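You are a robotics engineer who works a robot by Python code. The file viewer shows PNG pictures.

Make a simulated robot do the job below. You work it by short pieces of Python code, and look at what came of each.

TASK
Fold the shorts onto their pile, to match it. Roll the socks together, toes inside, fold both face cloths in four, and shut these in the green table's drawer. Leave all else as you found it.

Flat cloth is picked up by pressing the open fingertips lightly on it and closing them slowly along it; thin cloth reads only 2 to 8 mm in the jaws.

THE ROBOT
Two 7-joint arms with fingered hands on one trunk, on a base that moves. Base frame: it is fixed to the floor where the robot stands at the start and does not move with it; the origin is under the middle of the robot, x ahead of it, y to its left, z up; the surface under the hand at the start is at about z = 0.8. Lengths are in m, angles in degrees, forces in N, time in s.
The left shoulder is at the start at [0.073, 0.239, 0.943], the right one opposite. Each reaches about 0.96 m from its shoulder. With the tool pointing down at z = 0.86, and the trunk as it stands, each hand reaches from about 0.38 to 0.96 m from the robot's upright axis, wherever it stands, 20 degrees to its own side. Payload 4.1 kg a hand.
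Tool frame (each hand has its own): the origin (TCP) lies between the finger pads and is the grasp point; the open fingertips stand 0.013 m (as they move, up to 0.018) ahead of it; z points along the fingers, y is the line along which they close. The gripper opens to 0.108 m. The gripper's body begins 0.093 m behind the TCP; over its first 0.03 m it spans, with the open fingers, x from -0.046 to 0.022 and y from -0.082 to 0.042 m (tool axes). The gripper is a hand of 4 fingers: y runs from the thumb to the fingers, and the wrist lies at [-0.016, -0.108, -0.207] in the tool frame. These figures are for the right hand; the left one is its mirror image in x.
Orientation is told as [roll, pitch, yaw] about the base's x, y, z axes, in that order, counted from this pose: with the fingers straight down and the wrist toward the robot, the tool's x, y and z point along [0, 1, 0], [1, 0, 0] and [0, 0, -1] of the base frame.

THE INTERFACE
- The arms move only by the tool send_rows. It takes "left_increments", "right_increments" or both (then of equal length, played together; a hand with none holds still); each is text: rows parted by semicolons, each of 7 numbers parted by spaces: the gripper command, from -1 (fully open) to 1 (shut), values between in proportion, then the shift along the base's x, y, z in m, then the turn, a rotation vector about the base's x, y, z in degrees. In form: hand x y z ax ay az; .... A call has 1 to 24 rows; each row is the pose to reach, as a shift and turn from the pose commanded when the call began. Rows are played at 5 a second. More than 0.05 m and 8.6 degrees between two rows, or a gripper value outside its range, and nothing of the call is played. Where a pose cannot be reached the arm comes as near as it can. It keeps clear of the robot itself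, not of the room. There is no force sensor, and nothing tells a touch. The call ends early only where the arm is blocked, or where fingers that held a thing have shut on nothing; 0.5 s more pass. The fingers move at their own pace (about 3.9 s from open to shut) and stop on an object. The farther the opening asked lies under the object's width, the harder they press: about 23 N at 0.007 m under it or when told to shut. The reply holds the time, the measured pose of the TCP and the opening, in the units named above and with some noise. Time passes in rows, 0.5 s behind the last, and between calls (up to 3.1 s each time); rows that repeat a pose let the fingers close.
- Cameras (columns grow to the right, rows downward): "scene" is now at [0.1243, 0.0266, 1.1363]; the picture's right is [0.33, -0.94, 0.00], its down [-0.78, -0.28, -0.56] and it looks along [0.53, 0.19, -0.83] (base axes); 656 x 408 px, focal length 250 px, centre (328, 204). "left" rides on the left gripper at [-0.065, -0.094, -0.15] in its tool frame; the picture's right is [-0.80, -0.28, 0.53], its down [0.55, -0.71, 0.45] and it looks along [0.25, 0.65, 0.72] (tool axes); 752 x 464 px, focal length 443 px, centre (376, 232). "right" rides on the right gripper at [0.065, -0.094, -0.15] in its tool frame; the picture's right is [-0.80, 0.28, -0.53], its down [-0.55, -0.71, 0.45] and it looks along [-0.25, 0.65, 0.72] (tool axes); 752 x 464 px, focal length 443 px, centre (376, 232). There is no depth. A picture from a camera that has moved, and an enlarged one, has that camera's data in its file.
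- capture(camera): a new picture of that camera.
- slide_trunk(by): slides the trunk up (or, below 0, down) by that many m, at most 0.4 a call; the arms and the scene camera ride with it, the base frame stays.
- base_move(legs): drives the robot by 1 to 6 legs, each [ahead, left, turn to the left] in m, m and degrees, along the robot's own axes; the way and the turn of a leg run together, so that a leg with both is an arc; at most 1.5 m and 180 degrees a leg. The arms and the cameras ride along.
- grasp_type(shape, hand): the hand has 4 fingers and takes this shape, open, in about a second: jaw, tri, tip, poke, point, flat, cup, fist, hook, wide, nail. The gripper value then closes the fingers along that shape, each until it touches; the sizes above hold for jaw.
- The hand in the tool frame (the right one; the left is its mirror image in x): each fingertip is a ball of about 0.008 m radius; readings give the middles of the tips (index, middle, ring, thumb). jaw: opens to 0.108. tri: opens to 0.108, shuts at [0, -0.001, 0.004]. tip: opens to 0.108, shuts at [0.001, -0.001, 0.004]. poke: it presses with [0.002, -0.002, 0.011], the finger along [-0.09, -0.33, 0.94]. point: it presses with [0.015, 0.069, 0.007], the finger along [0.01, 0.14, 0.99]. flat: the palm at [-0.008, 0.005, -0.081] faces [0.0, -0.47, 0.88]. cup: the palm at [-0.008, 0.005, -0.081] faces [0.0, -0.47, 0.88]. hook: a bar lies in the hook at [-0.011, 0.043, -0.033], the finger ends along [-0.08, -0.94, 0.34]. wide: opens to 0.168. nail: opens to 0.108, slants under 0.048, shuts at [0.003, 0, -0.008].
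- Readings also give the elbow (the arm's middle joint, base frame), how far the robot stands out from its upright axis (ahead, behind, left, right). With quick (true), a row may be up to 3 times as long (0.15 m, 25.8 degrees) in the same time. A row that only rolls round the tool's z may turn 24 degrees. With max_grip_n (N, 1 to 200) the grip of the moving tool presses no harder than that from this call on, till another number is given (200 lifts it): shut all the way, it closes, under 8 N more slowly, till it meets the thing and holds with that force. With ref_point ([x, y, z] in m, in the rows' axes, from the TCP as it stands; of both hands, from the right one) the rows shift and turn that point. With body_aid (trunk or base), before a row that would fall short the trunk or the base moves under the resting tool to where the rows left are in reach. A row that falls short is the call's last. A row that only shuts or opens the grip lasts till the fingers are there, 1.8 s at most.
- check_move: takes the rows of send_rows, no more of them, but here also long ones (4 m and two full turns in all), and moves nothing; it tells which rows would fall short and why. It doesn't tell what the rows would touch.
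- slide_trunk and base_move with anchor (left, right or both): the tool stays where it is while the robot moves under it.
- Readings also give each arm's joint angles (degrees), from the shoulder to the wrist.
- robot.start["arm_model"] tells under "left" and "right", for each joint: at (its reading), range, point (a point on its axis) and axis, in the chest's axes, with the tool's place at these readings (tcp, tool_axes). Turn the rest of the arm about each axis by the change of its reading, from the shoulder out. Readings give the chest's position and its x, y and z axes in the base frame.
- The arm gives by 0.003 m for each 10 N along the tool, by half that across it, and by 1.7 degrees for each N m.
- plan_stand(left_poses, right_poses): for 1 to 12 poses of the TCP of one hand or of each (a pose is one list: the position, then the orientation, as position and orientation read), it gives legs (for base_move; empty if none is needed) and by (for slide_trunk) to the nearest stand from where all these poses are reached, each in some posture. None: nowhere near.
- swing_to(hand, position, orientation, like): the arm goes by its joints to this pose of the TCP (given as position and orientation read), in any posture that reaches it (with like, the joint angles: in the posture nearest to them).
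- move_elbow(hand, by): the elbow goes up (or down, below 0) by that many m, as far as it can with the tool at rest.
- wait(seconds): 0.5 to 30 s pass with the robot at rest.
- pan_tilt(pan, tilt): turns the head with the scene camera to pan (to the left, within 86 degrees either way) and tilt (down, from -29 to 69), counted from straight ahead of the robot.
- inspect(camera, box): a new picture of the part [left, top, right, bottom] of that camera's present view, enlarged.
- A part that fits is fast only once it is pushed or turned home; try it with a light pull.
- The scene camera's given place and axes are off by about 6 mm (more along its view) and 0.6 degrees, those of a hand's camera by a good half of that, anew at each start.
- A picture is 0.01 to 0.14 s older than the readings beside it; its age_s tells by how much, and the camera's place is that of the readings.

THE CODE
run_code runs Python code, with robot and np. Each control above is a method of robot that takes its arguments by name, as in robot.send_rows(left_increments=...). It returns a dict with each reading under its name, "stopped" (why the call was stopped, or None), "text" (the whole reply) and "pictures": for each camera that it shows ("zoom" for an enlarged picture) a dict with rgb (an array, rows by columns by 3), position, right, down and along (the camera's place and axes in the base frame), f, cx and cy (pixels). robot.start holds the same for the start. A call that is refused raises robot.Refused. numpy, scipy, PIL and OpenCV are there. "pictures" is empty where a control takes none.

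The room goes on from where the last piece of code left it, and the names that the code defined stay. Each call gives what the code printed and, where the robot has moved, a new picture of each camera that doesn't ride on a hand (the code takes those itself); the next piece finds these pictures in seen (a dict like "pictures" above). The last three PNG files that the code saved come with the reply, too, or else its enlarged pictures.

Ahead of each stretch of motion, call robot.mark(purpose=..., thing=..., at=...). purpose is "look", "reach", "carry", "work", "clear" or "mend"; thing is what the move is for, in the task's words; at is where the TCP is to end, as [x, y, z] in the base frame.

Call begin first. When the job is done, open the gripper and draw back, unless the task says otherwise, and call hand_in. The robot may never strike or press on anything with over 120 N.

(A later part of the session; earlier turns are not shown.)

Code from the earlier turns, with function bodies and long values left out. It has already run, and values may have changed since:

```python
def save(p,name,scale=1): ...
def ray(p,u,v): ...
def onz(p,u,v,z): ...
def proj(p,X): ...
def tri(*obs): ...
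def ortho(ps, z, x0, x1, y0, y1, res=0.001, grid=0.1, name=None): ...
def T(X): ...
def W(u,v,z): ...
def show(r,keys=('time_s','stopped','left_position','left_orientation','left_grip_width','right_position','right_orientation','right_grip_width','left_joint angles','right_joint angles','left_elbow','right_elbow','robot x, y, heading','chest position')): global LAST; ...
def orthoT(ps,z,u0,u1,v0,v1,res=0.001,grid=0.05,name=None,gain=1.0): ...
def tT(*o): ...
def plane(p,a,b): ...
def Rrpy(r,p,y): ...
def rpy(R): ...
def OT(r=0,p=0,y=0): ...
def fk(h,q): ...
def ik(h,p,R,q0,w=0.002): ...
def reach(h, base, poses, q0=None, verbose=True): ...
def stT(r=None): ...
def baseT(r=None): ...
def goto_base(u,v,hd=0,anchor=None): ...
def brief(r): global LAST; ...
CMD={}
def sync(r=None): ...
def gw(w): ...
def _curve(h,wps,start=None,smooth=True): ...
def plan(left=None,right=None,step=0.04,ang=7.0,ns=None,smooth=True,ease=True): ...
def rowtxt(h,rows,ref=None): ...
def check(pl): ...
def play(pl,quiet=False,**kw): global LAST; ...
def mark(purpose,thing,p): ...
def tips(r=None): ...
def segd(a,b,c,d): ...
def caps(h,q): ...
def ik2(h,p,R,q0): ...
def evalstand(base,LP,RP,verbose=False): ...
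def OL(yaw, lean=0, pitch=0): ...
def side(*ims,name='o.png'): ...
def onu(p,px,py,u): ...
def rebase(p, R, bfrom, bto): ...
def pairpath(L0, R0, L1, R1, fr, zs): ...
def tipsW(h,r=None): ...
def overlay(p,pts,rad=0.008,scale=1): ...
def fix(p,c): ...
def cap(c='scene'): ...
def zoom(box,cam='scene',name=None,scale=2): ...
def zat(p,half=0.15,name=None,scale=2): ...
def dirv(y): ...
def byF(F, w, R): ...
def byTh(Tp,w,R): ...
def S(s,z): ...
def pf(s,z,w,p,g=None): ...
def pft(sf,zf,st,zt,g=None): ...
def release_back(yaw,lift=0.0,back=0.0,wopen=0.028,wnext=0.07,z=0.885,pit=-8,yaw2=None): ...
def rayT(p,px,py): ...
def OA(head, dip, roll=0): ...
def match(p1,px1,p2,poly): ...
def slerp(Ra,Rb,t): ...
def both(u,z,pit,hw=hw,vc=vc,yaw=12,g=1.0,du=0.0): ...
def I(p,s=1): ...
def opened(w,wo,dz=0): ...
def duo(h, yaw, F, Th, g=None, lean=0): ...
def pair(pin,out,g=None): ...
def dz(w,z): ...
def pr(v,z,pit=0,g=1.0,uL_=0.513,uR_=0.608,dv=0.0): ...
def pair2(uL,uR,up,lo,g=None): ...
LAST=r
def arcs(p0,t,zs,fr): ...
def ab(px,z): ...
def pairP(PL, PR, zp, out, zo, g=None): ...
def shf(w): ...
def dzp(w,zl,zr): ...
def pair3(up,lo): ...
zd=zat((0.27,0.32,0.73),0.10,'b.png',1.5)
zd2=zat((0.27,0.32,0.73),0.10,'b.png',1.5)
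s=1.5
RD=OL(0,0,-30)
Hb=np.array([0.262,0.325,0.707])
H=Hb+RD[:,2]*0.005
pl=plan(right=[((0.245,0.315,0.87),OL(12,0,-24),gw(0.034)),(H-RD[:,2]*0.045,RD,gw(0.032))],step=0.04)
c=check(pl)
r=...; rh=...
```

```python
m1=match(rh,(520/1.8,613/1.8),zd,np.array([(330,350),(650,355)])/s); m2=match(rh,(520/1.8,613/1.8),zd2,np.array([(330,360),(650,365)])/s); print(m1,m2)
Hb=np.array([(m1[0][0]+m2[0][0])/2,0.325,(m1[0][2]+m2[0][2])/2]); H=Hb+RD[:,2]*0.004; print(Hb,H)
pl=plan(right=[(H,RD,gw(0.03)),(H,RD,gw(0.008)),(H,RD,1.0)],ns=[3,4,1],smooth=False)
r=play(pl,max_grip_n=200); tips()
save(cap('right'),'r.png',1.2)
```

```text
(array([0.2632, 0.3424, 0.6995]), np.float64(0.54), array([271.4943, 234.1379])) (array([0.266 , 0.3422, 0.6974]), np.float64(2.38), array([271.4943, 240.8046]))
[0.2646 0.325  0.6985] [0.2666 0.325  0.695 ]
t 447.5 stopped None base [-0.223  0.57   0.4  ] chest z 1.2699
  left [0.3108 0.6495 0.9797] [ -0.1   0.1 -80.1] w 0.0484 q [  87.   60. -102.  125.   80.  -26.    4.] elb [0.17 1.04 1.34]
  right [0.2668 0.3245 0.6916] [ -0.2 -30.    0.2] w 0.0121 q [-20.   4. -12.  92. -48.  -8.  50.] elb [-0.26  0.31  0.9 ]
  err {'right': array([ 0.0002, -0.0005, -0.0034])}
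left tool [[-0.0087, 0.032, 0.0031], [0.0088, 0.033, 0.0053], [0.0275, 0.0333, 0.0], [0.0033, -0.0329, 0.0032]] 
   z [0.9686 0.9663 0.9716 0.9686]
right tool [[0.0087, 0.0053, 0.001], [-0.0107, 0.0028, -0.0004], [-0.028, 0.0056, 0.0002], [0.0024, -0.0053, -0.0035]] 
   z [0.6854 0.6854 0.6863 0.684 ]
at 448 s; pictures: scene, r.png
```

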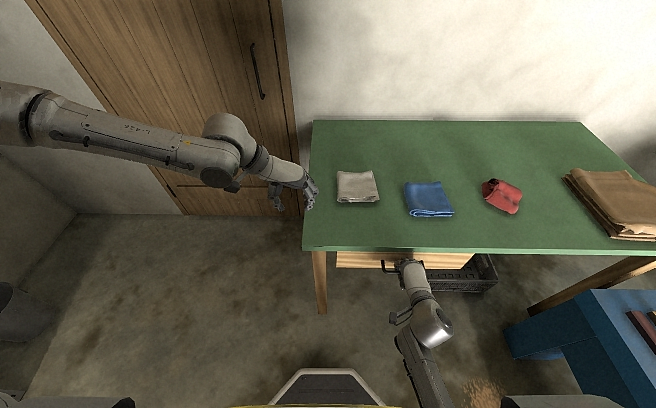

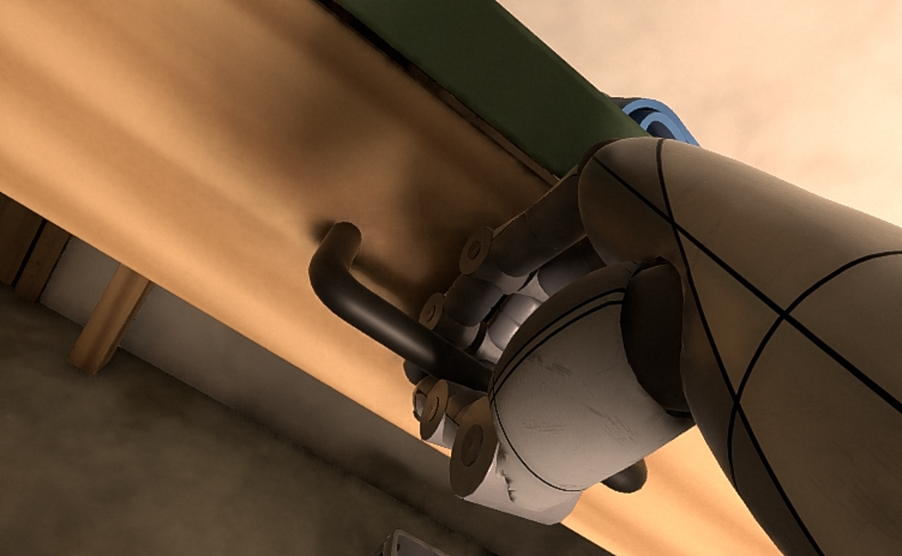

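```python
H=np.array([0.2666,0.325,0.6925]); dd=np.array([-1,0.0085,0])
mark('work','drawer',H+dd*0.20)
pl=plan(right=[(H+dd*0.012,RD,1.0),(H+dd*0.05,RD,1.0),(H+dd*0.18,RD,1.0),(H+dd*0.20,RD,1.0)],ns=[2,2,5,2])
c=check(pl); print(c['text'][:60])
if 'every row' in c['text']:
    r=play(pl)
    zd3=zat((0.2,0.32,0.70),0.20,'b.png',2)
```

```text
check (11 rows): every row is in reach
right fingertips at the last pose, as now bent (base frame): [[0.157, 0.304, 0.694], [0.15, 0.287, 0.694], [0.148, 0.269, 0.695], [0.145, 0.3, 0.692]]
every row is in reach
right fingertips at the last pose, as 
t 450.2 stopped None base [-0.223  0.57   0.4  ] chest z 1.2696
  left [0.3107 0.6501 0.9795] [ -0.1   0.  -80.1] w 0.0484 q [  87.   60. -102.  124.   80.  -26.    4.] elb [0.17 1.04 1.34]
  right [0.0698 0.3268 0.6915] [  0.  -29.9   0.3] w 0.004 q [-47.  -3. -11. 104. -35.   8.  28.] elb [-0.41  0.38  0.98]
  err {'right': array([ 0.0032,  0.0001, -0.001 ])}
at 450 s; pictures: scene, b.png
```

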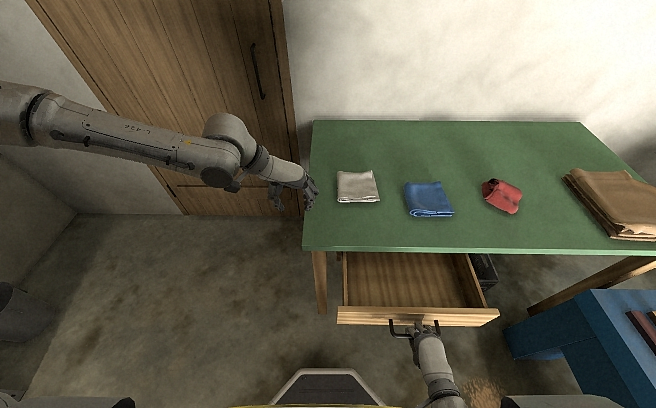

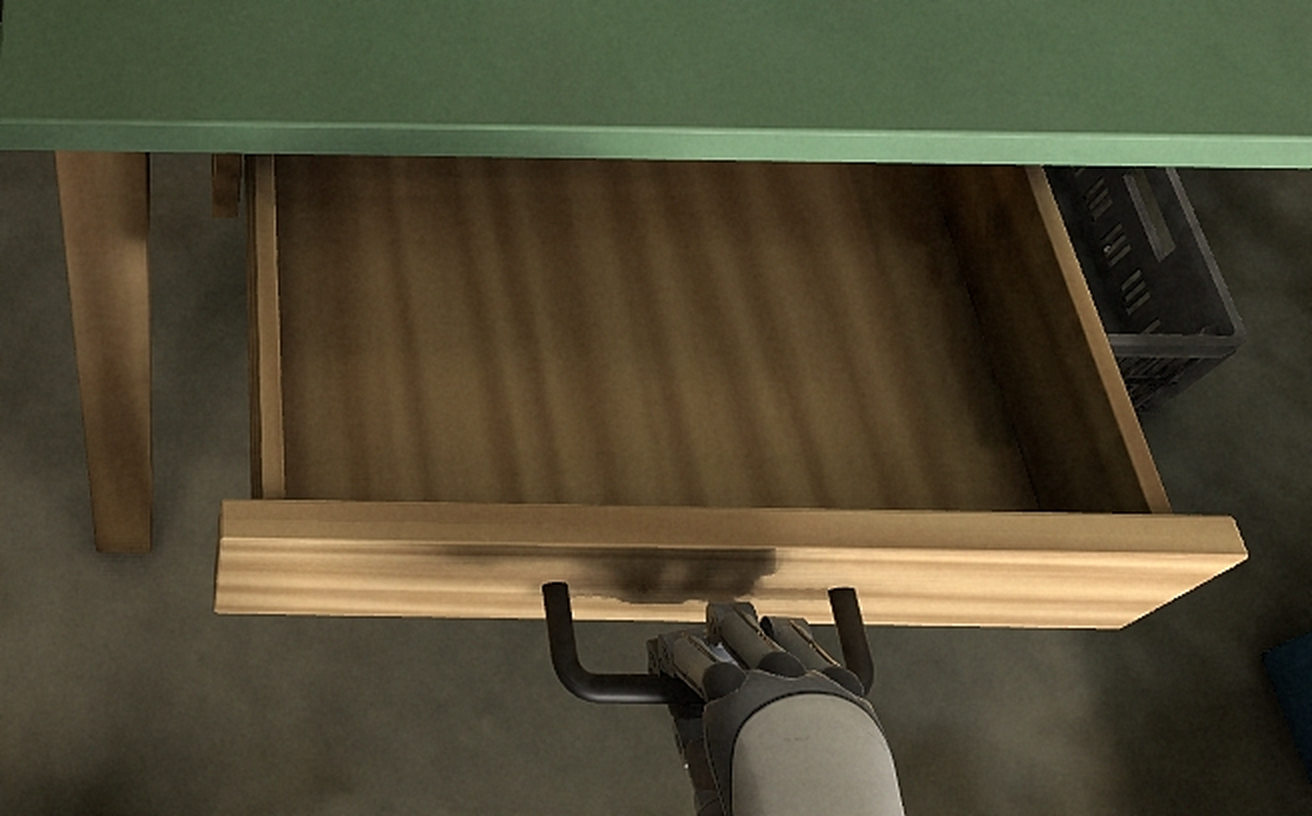

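```python
def onu_(p,px,u): o,d=rayT(p,px[0]/2,px[1]/2); return np.round(o+d*(u-o[0])/d[0],4)
def onv_(p,px,v): o,d=rayT(p,px[0]/2,px[1]/2); return np.round(o+d*(v-o[1])/d[1],4)
def onz_(p,px,z): return np.round(T(onz(p,px[0]/2,px[1]/2,z)),4)
print('post',onz_(zd3,(555,586),0.703),onz_(zd3,(842,591),0.703))
uf=0.108
for nm,px in [('top L',(219,537)),('bot L',(215,612)),('top R',(1247,553)),('bot R',(1122,627))]: print(nm,onu_(zd3,px,uf))
for z in (0.75,0.765):
    print(z,[onz_(zd3,px,z) for px in [(222,500),(1233,517),(284,498),(274,157),(1150,512),(1027,167)]])
print([onv_(zd3,px,0.14) for px in [(1037,508),(968,285)]])
rh=cap('right'); save(rh,'r.png',1.2); lh=cap('left'); save(lh,'l.png',1.5)
```

```text
post [0.1176 0.3854 0.703 ] [0.116  0.2551 0.703 ]
top L [0.108  0.5422 0.8052]
bot L [0.108  0.5403 0.6944]
top R [0.108  0.1212 0.7907]
bot R [0.108  0.1186 0.6766]
0.75 [array([0.14  , 0.5383, 0.75  ]), array([0.1348, 0.0939, 0.75  ]), array([0.141 , 0.5108, 0.75  ]), array([0.3105, 0.5076, 0.75  ]), array([0.1368, 0.1296, 0.75  ]), array([0.3066, 0.1243, 0.75  ])]
0.765 [array([0.1352, 0.5389, 0.765 ]), array([0.1302, 0.1038, 0.765 ]), array([0.1362, 0.512 , 0.765 ]), array([0.3022, 0.5089, 0.765 ]), array([0.1321, 0.1387, 0.765 ]), array([0.2984, 0.1335, 0.765 ])]
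[array([0.1608, 0.14  , 0.6783]), array([0.2722, 0.14  , 0.6856])]
at 450 s; pictures: r.png, l.png
```

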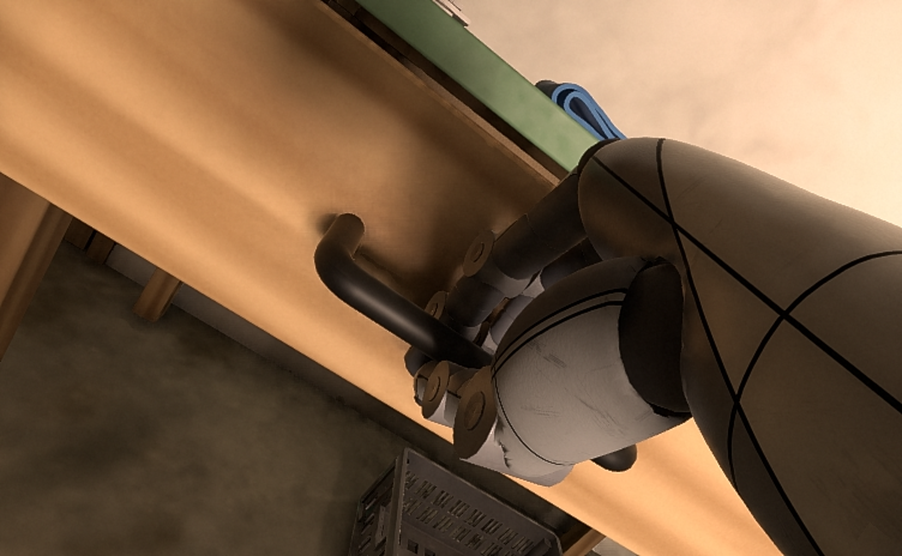

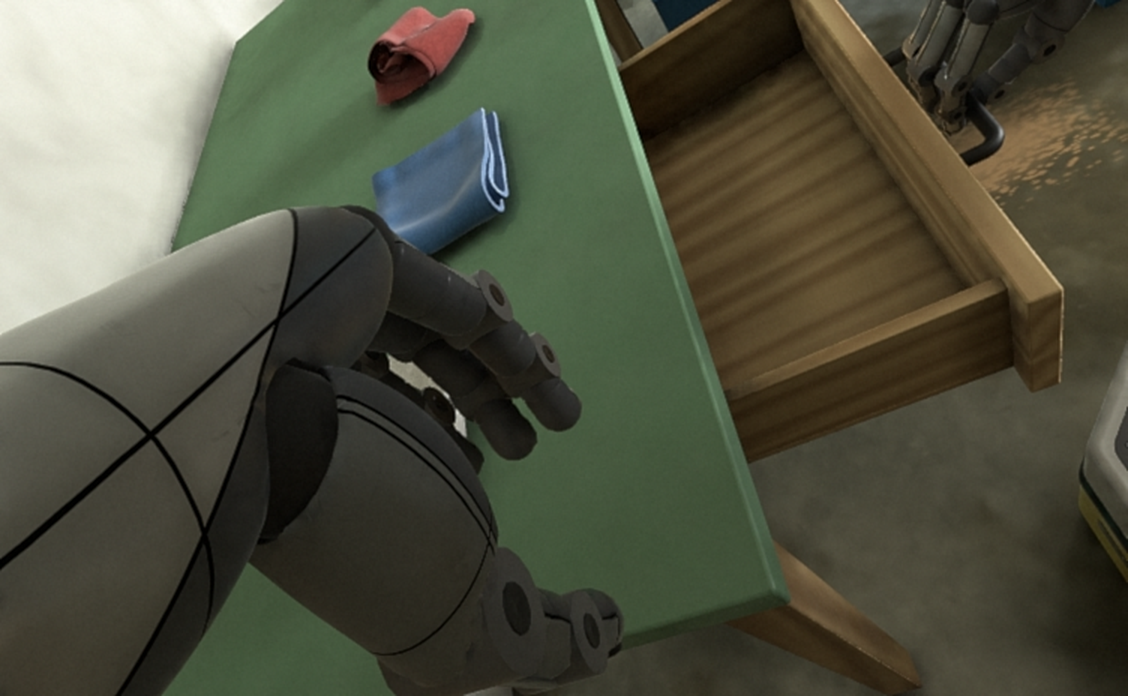

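```python
for nm,a,b_ in [('front top outer L',(219,537),(1061,291)),('front bot outer L',(215,612),(1059,380)),('front top inner L',(222,500),(1028,305))]:
    print(nm,tT((zd3,a[0]/2,a[1]/2),(lh,b_[0]/1.5,b_[1]/1.5)))
print('floor/right wall',match(lh,(720/1.5,97/1.5),zd3,np.array([(1060,580),(1037,508),(968,285),(940,195)])/2))
print('right wall top',match(lh,(680/1.5,36/1.5),zd3,np.array([(1150,512),(1027,167)])/2))
print('left wall top inner',match(lh,(860/1.5,333/1.5),zd3,np.array([(284,498),(274,157)])/2))
for z in (0.65,0.66):
    print([np.round(T(onz(lh,px[0]/1.5,px[1]/1.5,z)),4) for px in [(803,50),(643,141),(965,285)]])
zl=zoom([560,0,752,280],'left','l.png',1.5)
```

```text
front top outer L (array([0.1193, 0.5396, 0.7704]), [array([ 1.3, -1.3]), array([2.3, 0.8])])
front bot outer L (array([0.118 , 0.5378, 0.6589]), [array([ 1.3, -1.2]), array([1.9, 0.8])])
front top inner L (array([0.1347, 0.5384, 0.7687]), [array([ 0.8, -0.8]), array([1.3, 0.5])])
floor/right wall (array([0.2202, 0.1342, 0.6712]), np.float64(0.2), array([500.6552, 196.3276]))
right wall top (array([0.2285, 0.1288, 0.753 ]), np.float64(0.71), array([538.9483, 154.8793]))
left wall top inner (array([0.2117, 0.5102, 0.7626]), np.float64(0.81), array([139.5862, 166.6897]))
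[array([0.129 , 0.1113, 0.65  ]), array([0.313 , 0.1034, 0.65  ]), array([0.1299, 0.4413, 0.65  ])]
[array([0.131 , 0.1241, 0.66  ]), array([0.3112, 0.1163, 0.66  ]), array([0.1319, 0.4473, 0.66  ])]
at 450 s; pictures: l.png
```

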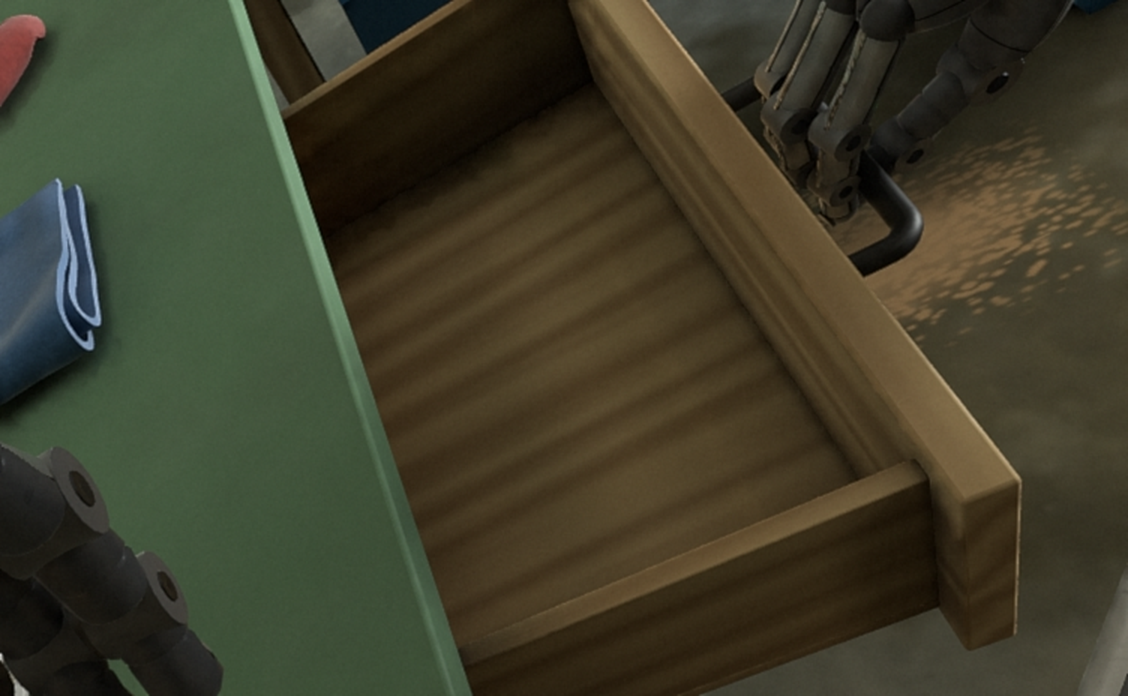

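```python
mark('work','drawer',H+dd*0.272)
for s_ in (0.236,0.272):
    pl=plan(right=[(H+dd*s_,RD,1.0)],ns=[3]); c=check(pl)
    if 'every row' not in c['text']: print(c['text'][:200]); break
    r=play(pl)
    if r['bad'] or stT()['right'][0][0]-CMD['right'][0][0]>0.0055: print('stop'); break
zd3=zat((0.17,0.32,0.70),0.20,'b.png',2); print(onz_(zd3,(555,586),0.703)); tips()
```

```text
check (3 rows): every row is in reach
right fingertips at the last pose, as now bent (base frame): [[0.128, 0.313, 0.693], [0.117, 0.295, 0.692], [0.116, 0.278, 0.695], [0.117, 0.31, 0.694]]
t 451.3 stopped None base [-0.223  0.57   0.4  ] chest z 1.2702
  left [0.3107 0.6501 0.9799] [  0.    0.  -80.1] w 0.0484 q [  87.   60. -102.  124.   80.  -26.    4.] elb [0.17 1.04 1.34]
  right [0.034  0.3273 0.6916] [  0.  -29.9   0.3] w 0.0028 q [-52.  -2. -12. 106. -28.  11.  21.] elb [-0.43  0.39  1.  ]
  err {'right': array([ 0.0034,  0.0003, -0.0009])}
check (3 rows): every row is in reach
right fingertips at the last pose, as now bent (base frame): [[0.093, 0.323, 0.693], [0.083, 0.306, 0.692], [0.08, 0.288, 0.696], [0.083, 0.319, 0.693]]
t 452.4 stopped None base [-0.223  0.57   0.4  ] chest z 1.27
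  left [0.3106 0.65   0.9796] [  0.    0.  -80.1] w 0.0484 q [  87.   60. -102.  124.   80.  -26.    4.] elb [0.17 1.04 1.34]
  right [-0.0022  0.3274  0.6917] [ -0.1 -29.9   0.4] w 0.0015 q [-56.  -2. -13. 106. -23.  15.  16.] elb [-0.45  0.39  1.02]
  err {'right': array([ 0.0032,  0.0001, -0.0008])}
[0.0907 0.3835 0.703 ]
left tool [[-0.0087, 0.032, 0.0031], [0.0088, 0.033, 0.0053], [0.0275, 0.0333, 0.0], [0.0033, -0.0329, 0.0032]] 
   z [0.9685 0.9663 0.9716 0.9684]
right tool [[0.0099, 0.009, 0.004], [-0.0097, 0.0043, 0.003], [-0.0278, 0.0078, 0.0012], [0.0037, 0.0013, -0.0003]] 
   z [0.6847 0.6833 0.6866 0.6846]
at 452 s; pictures: scene, b.png
```

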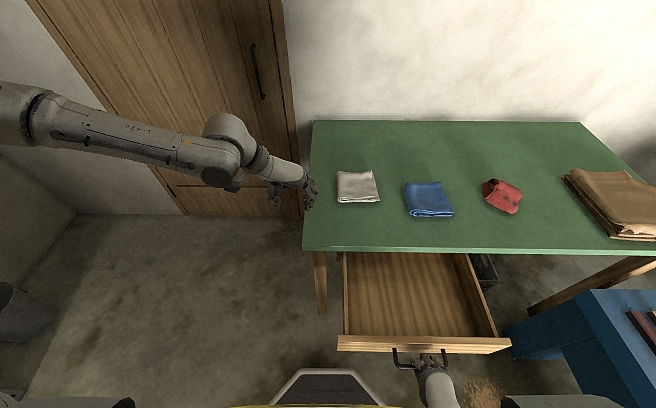

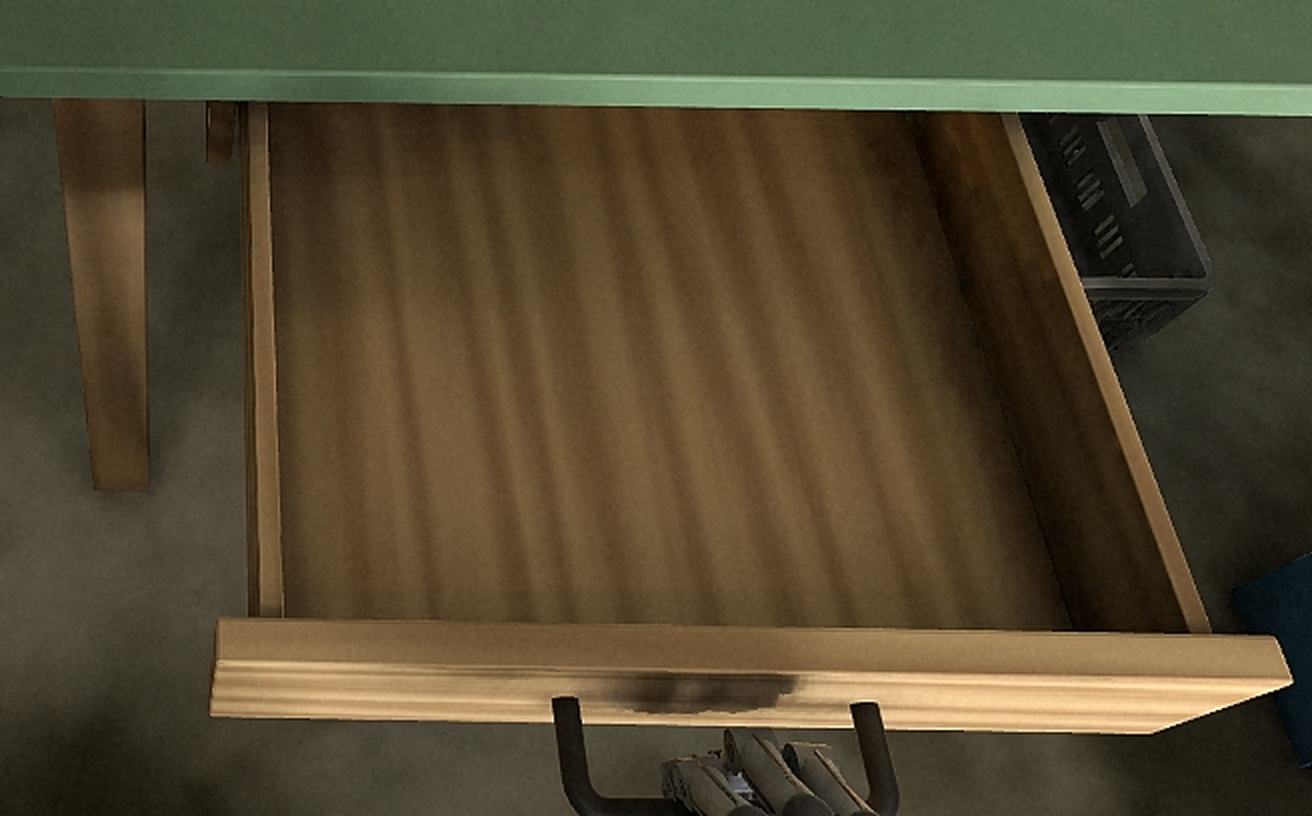

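```python
print([onz_(zd3,px,0.769) for px in [(218,619),(1275,636)]],[onz_(zd3,px,0.672) for px in [(1072,630),(915,115)]])
zb=zat((0.49,0.225,0.81),0.09); zw=zat((0.55,0.47,0.81),0.09); zs=zat((0.49,-0.06,0.82),0.09)
a1=orthoT(zw,0.812,0.45,0.65,0.36,0.57,res=0.0005,grid=0.02); a2=orthoT(zb,0.812,0.39,0.59,0.12,0.33,res=0.0005,grid=0.02); a3=orthoT(zs,0.825,0.40,0.60,-0.16,0.05,res=0.0005,grid=0.02)
side(a1,a2,a3)
base=(-0.15,0.57,0,1.27)
LP=[((0.545,0.515,0.83),OL(-87,0,-20)),((0.545,0.48,0.96),OL(-87,0,0)),((0.23,0.32,0.82),OL(-90,0,0)),((0.233,0.43,0.70),OL(-90,0,10))]
RP=[((0.488,0.275,0.83),OL(90,0,20)),((0.488,0.24,0.96),OL(90,0,0)),((0.23,0.16,0.82),OL(90,0,0)),((0.233,0.27,0.70),OL(90,0,0))]
print(evalstand(base,LP,RP,True))
reach('right',base,[((0.49,-0.06,0.83),OL(-20,0,0)),((0.115,0.25,0.85),OL(0,0,10)),((0.115,0.25,0.70),OL(0,0,20)),((0.115,0.25,0.70),OL(90,0,0))],q0=[45,40,-35,100,30,-70,45])
```

```text
[array([0.0621, 0.5401, 0.769 ]), array([0.0578, 0.1081, 0.769 ])] [array([0.0802, 0.138 , 0.672 ]), array([0.3485, 0.127 , 0.672 ])]
left [0.55 0.52 0.83] [ 49.  13. -36.  59.  88. -61. -64.] e 0.000 elbow [0.24 0.83 1.05]
right [0.49 0.28 0.83] [ 43.  45. -46.  86.  74. -79. -52.] e 0.000 elbow [0.19 0.11 1.09]
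left [0.55 0.48 0.96] [ 61.  11. -40.  70.  71. -76. -34.] e 0.000 elbow [0.29 0.8  1.11]
right [0.49 0.24 0.96] [ 41.  53. -26.  87.  97. -88. -60.] e 0.000 elbow [0.17 0.06 1.13]
left [0.23 0.32 0.82] [ 38.   1. -72.  99.  37. -67.   1.] e 0.000 elbow [0.17 0.76 0.97]
right [0.23 0.16 0.82] [  2.  80. -31. 116. 106. -54. -75.] e 0.000 elbow [-0.04 -0.04  1.19]
left [0.23 0.43 0.7 ] [ 35.  11. -80.  95.  36. -61.  -2.] e 0.000 elbow [0.16 0.83 0.96]
right [0.23 0.27 0.7 ] [  6.  60. -44. 111.  81. -51. -63.] e 0.000 elbow [-0.02  0.01  1.06]
(np.float64(0.0), np.float64(0.09), 24)
right [ 0.49 -0.06  0.83] [  0.   0. -20.] err 0.000 0.0 [ 18.  59. -23.  77.  41. -48.  35.] elbow [0.05 0.02 1.08]
right [0.12 0.25 0.85] [ 0. 10.  0.] err 0.014 3.9 [  59.   86. -144.  141.  -33.  -56.  129.] elbow [ 0.06 -0.03  1.29]
right [0.12 0.25 0.7 ] [ 0. 20.  0.] err 0.000 0.0 [  52.   65. -139.  123.  -17.  -53.  133.] elbow [0.14 0.02 1.18]
right [0.12 0.25 0.7 ] [ 0.  0. 90.] err 0.000 0.0 [ 26.  77. -99. 105. -34.  13.  51.] elbow [ 0.03 -0.03  1.17]
at 452 s; pictures: o.png
```

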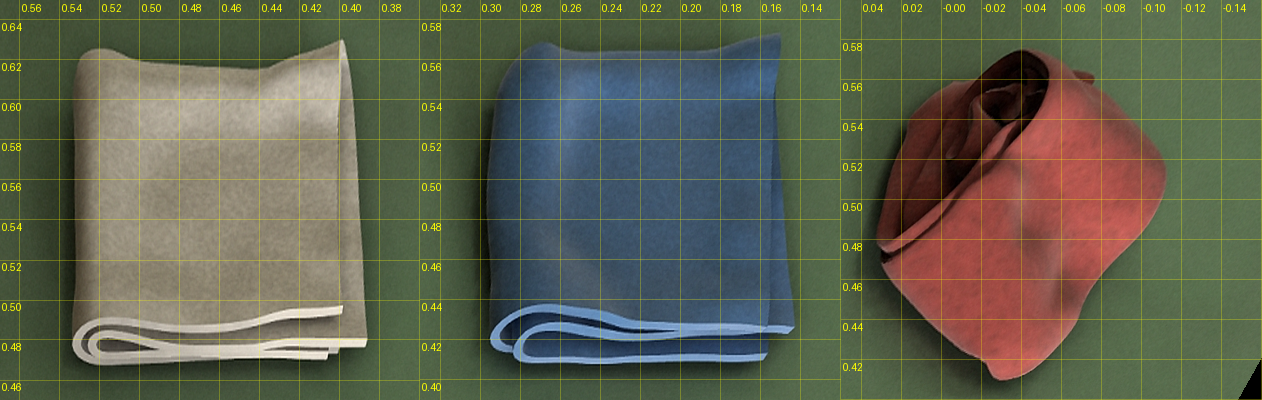

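```python
Hn=np.array([0.010,0.327,0.6935])
Rw=[(Hn,RD,gw(0.033)),(Hn-RD[:,2]*0.05,RD,gw(0.036)),((0.03,0.27,0.86),OL(30,0,-12),gw(0.04)),((0.26,0.25,0.92),OL(80,0,0),gw(0.046))]
pl=plan(right=Rw,ns=[6,2,0,0],step=0.045,ang=8); c=check(pl); print(c['text'][:200])
if 'every row' in c['text']:
    mark('clear','drawer',Rw[-1][0])
    r=play(pl)
    if not r['bad']:
        mark('reach','face cloths',(0.49,0.28,0.85))
        r=goto_base(-0.152,0.57,0); brief(r); sync()
```

```text
check (19 rows): every row is in reach
right fingertips at the last pose, as now bent (base frame): [[0.312, 0.184, 0.916], [0.328, 0.171, 0.918], [0.346, 0.167, 0.919], [0.315, 0.174, 0.92]]
every row is in reach
right fingertips at the last pose, as now bent (base frame): [[0.312, 0.184, 0.916], [0.328, 0.171, 0.918], [0.346, 0.167, 0.919], [0.315, 0.174, 0.92]]
t 458.3 stopped None base [-0.223  0.57   0.4  ] chest z 1.27
  left [0.3104 0.6488 0.9801] [ -0.    0.1 -80.1] w 0.0484 q [  87.   60. -102.  125.   79.  -26.    4.] elb [0.17 1.04 1.34]
  right [0.2609 0.249  0.9188] [ 0.1 -0.3 80.1] w 0.0453 q [ 39.  84. -58. 122. 105. -44. -46.] elb [-0.01 -0.03  1.26]
  err {'right': array([ 0.0009, -0.001 , -0.0012])}
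t 460.1 stopped None base [-0.151  0.569 -0.2  ] chest z 1.27
  left [0.3803 0.6463 0.9806] [  0.    0.1 -80.4] w 0.0484 q [  87.   60. -102.  125.   79.  -26.    5.] elb [0.24 1.04 1.34]
  right [0.3289 0.247  0.9191] [ 0.1 -0.3 79.8] w 0.0453 q [ 39.  84. -58. 122. 105. -43. -46.] elb [ 0.05 -0.03  1.26]
at 460 s; pictures: scene
```

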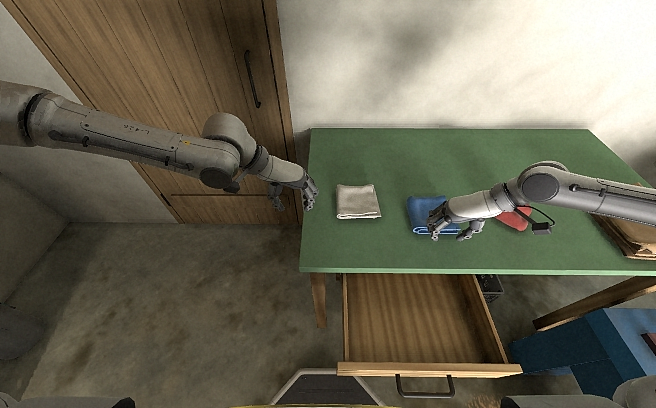

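```python
uW,vW,uB,vB=0.540,0.532,0.484,0.296
def packs(sp,zp,so,zo,g=None):
    return duo('left',-90,(uW,vW-sp,zp),(uW,vW-so,zo),g),duo('right',90,(uB,vB-so,zo),(uB,vB-sp,zp+0.001),g)
hov=packs(0.046,0.858,-0.018,0.848)
pl=plan(left=[hov[0]],right=[hov[1]],step=0.04); c=check(pl); print(c['text'][:60])
if 'every row' in c['text']:
    r=play(pl)
    zh=zat((0.51,0.38,0.81),0.14,'a.png',2); lh=cap('left'); rh=cap('right')
    side(overlay(lh,[W(uW,vW,0.811),W(0.477,vW,0.811),W(uW,vW-0.046,0.82)],rad=0.004),overlay(rh,[W(uB,vB,0.811),W(0.42,vB,0.811),W(uB,vB-0.046,0.82)],rad=0.004))
```

```text
check (6 rows): every row is in reach
left fingertips at the last pose, as now bent (base frame): [[0.642, 0.328, 0.857], [0.659, 0.323, 0.856], [0.677, 0.318, 0.861], [0.67, 0.387, 0.848]]
right fingertips at the last pose, as now bent (base frame): [[0.54, 0.176, 0.849], [0.558, 0.17, 0.849], [0.576, 0.167, 0.853], [0.536, 0.114, 0.86]]
every row is in reach
left fingertips at the last pose, as n
t 462.4 stopped None base [-0.151  0.569 -0.2  ] chest z 1.2707
  left [0.5425 0.5184 0.8557] [  0.2  -9.  -90. ] w 0.0487 q [ 70.  24. -77.  63. 116. -44. -58.] elb [0.3  0.86 1.17]
  right [0.4842 0.283  0.8568] [-0.   9.7 90. ] w 0.048 q [ 54.  56. -64.  88.  98. -62. -56.] elb [0.2  0.07 1.18]
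  err {'left': array([ 0.0025, -0.0002, -0.0013]), 'right': array([ 0.0002,  0.0003, -0.0006])}
at 462 s; pictures: scene, a.png, o.png
```

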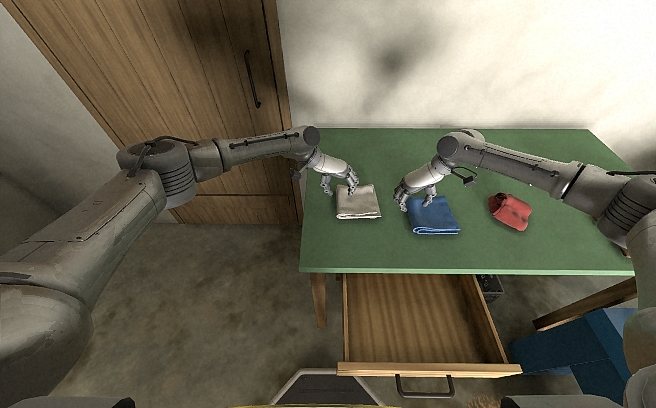

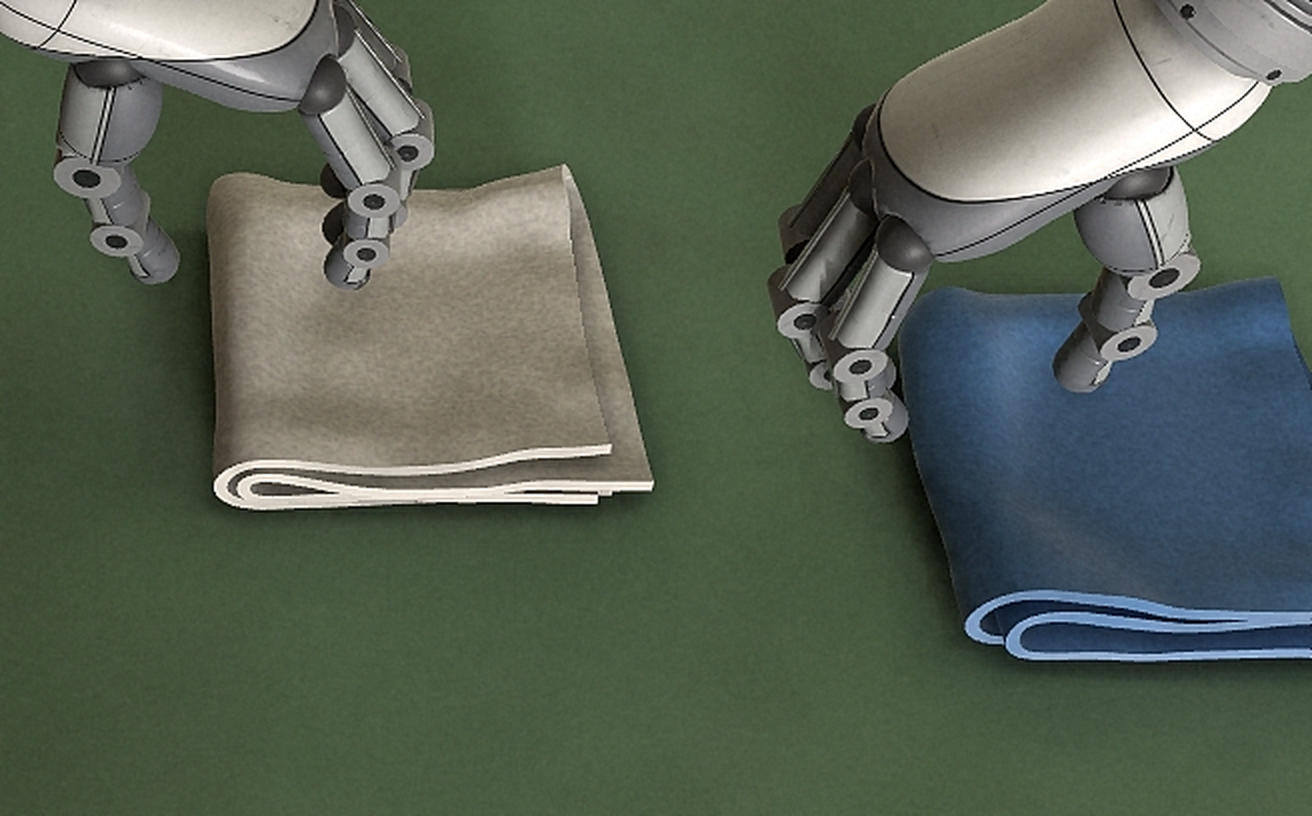

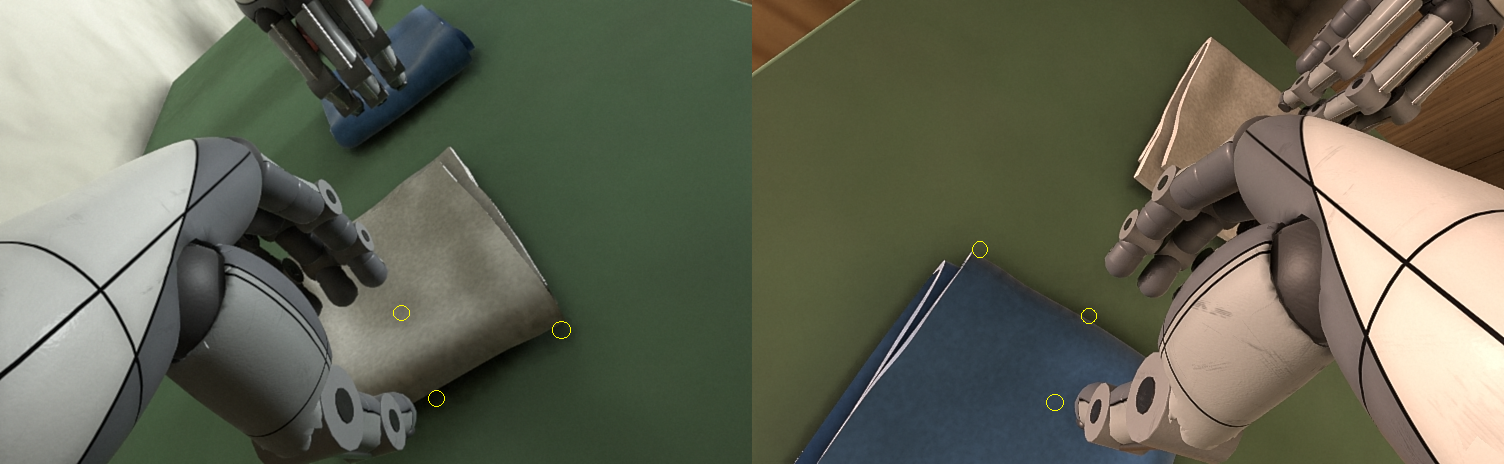

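```python
vW=0.530; vB=0.294
Q=[packs(0.046,0.822,-0.017,0.8085),packs(0.046,0.822,0.003,0.8085),packs(0.046,0.8225,0.012,0.814),packs(0.046,0.824,0.018,0.822),packs(0.046,0.826,0.021,0.824,1.0)]
pl=plan(left=[q[0] for q in Q],right=[q[1] for q in Q],ns=[3,4,2,2,3],smooth=False); c=check(pl); print(c['text'][:60])
if 'every row' in c['text']:
    mark('reach','face cloths',Q[-1][1][0])
    r=play(pl,max_grip_n=16)
    zh=zat((0.50,0.36,0.81),0.13,'a.png',2); lh=cap('left'); rh=cap('right'); side(I(lh),I(rh)); tips()
```

```text
check (14 rows): every row is in reach
left fingertips at the last pose, as now bent (base frame): [[0.636, 0.307, 0.827], [0.653, 0.301, 0.826], [0.672, 0.297, 0.831], [0.665, 0.367, 0.822]]
right fingertips at the last pose, as now bent (base frame): [[0.535, 0.157, 0.822], [0.553, 0.152, 0.822], [0.571, 0.148, 0.826], [0.53, 0.092, 0.831]]
every row is in reach
left fingertips at the last pose, as n
t 466.4 stopped None base [-0.151  0.569 -0.2  ] chest z 1.2696
  left [0.5411 0.4961 0.8283] [ -0.1  -4.5 -89.9] w 0.0155 q [ 71.  18. -80.  57. 114. -44. -56.] elb [0.3  0.82 1.16]
  right [0.4839 0.2609 0.8302] [-0.1  6.9 89.9] w 0.0133 q [ 51.  56. -62.  83. 102. -61. -64.] elb [0.19 0.07 1.16]
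  err {'left': array([ 0.0011, -0.0008, -0.0007]), 'right': array([-0.0001, -0.    ,  0.0007])}
left tool [[-0.0083, 0.0142, 0.0041], [0.0095, 0.0145, 0.0045], [0.0277, 0.0114, 0.0012], [-0.0013, -0.0076, 0.0015]] 
   z [0.8173 0.8169 0.8199 0.8182]
right tool [[0.009, 0.0141, 0.0046], [-0.0093, 0.0141, 0.0038], [-0.0284, 0.0102, 0.0009], [0.0016, -0.0077, 0.0008]] 
   z [0.8159 0.8167 0.8201 0.8223]
at 466 s; pictures: scene, a.png, o.png
```

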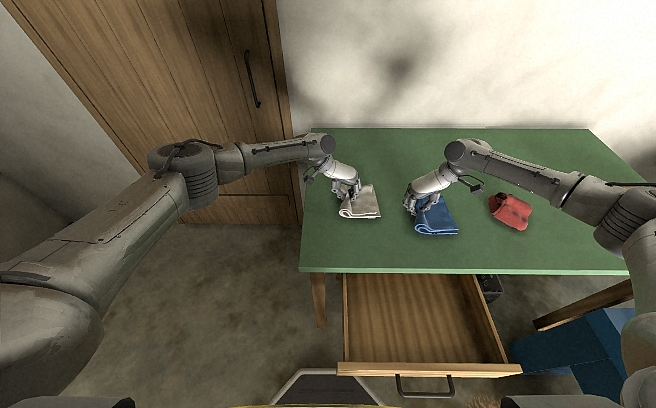

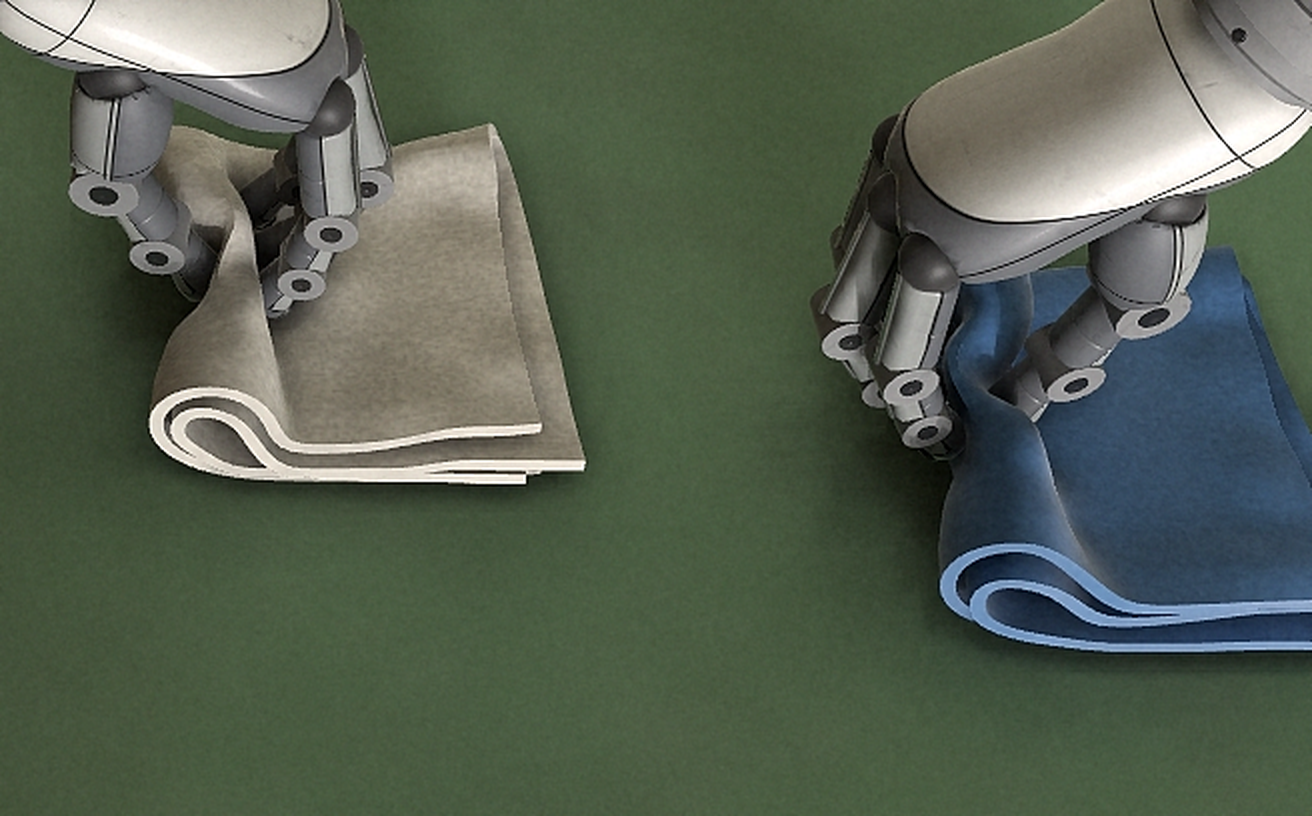

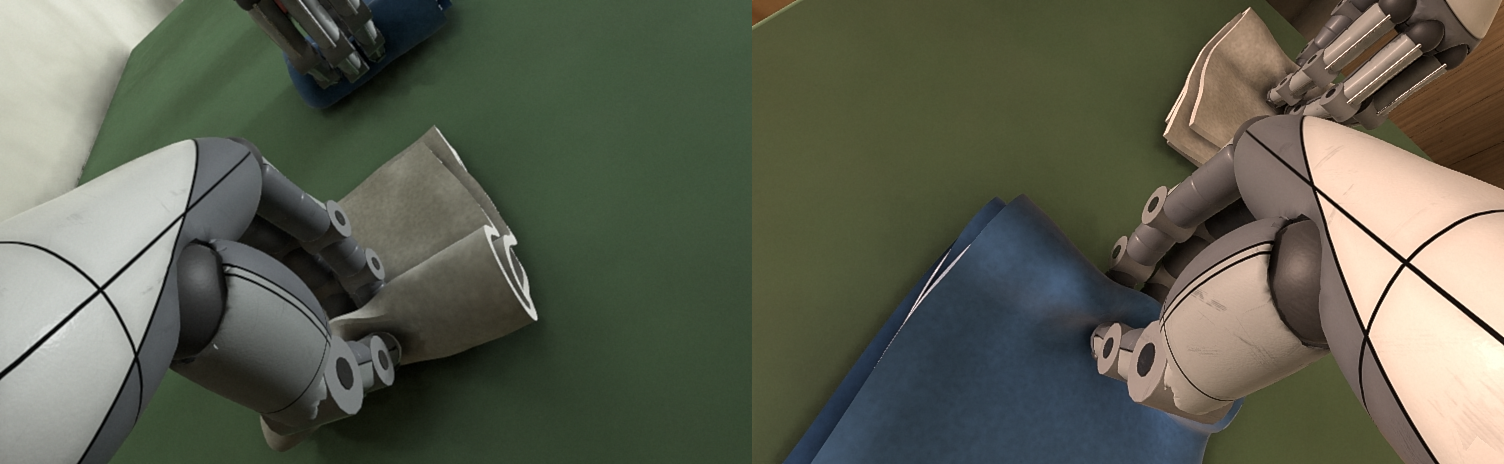

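```python
Lw=[((0.540,0.488,0.875),OL(-90,0,-2),1.0),((0.535,0.47,0.945),OL(-90,0,0),1.0),((0.46,0.465,0.955),OL(-90,0,0),1.0),((0.30,0.46,0.955),OL(-90,0,0),1.0),((0.225,0.45,0.945),OL(-90,0,0),1.0)]
Rw=[((0.484,0.253,0.875),OL(90,0,4),1.0),((0.48,0.235,0.945),OL(90,0,0),1.0),((0.41,0.22,0.955),OL(90,0,0),1.0),((0.275,0.19,0.95),OL(90,0,0),1.0),((0.215,0.175,0.92),OL(90,0,0),1.0)]
pl=plan(left=Lw,right=Rw,step=[0.02,0.025,0.03,0.035,0.025]); c=check(pl); print(c['text'][:160])
if 'every row' in c['text']:
    mark('carry','face cloths',(0.23,0.27,0.70))
    r=play(pl)
```

```text
check (16 rows): every row is in reach
left fingertips at the last pose, as now bent (base frame): [[0.326, 0.362, 0.94], [0.343, 0.357, 0.94], [0.361, 0.356, 0.943], [0.338, 0.382, 0.943]]
right fingertips at the last pose, as now bent (base frame): [[0.248, 0.128, 0.916], [0.267, 0.124, 0.916], [0.283, 0.115, 0.919], [0.25, 0.105, 0.919]]
every row is in reach
left fingertips at the last pose, as now bent (base frame): [[0.326, 0.362, 0.94], [0.343, 0.357, 0.94], [0.361, 0.356, 0.943], [0.338, 0.
t 470.1 stopped None base [-0.151  0.569 -0.2  ] chest z 1.2699
  left [0.2254 0.4491 0.9452] [ -0.2   0.1 -89.9] w 0.0152 q [ 79.  31. -98. 130.  43. -42.  42.] elb [0.31 0.88 1.24]
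  right [0.2141 0.175  0.9199] [-0.1  0.1 89.9] w 0.0133 q [ 25. 100. -53. 129. 122. -43. -75.] elb [-0.03 -0.05  1.33]
  err {'left': array([ 0.0004, -0.0009,  0.0002]), 'right': array([-0.0009,  0.    , -0.0001])}
at 470 s; pictures: scene
```

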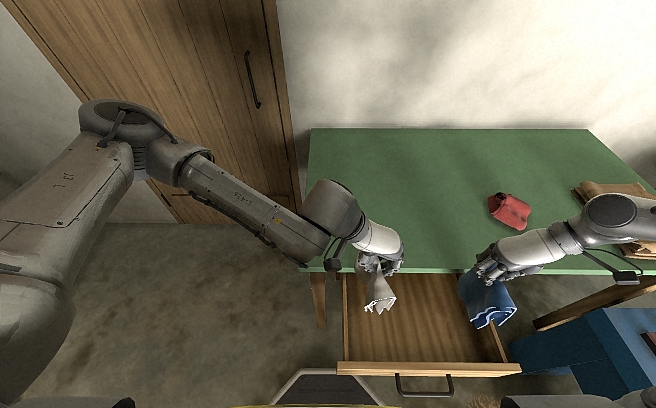

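```python
zh=zat((0.22,0.32,0.82),0.17,'a.png',2); lh=cap('left'); rh=cap('right'); side(I(lh),I(rh)); print(LAST['left_grip_width'],LAST['right_grip_width'])
```

```text
0.0152 0.0133
at 472 s; pictures: a.png, o.png
```

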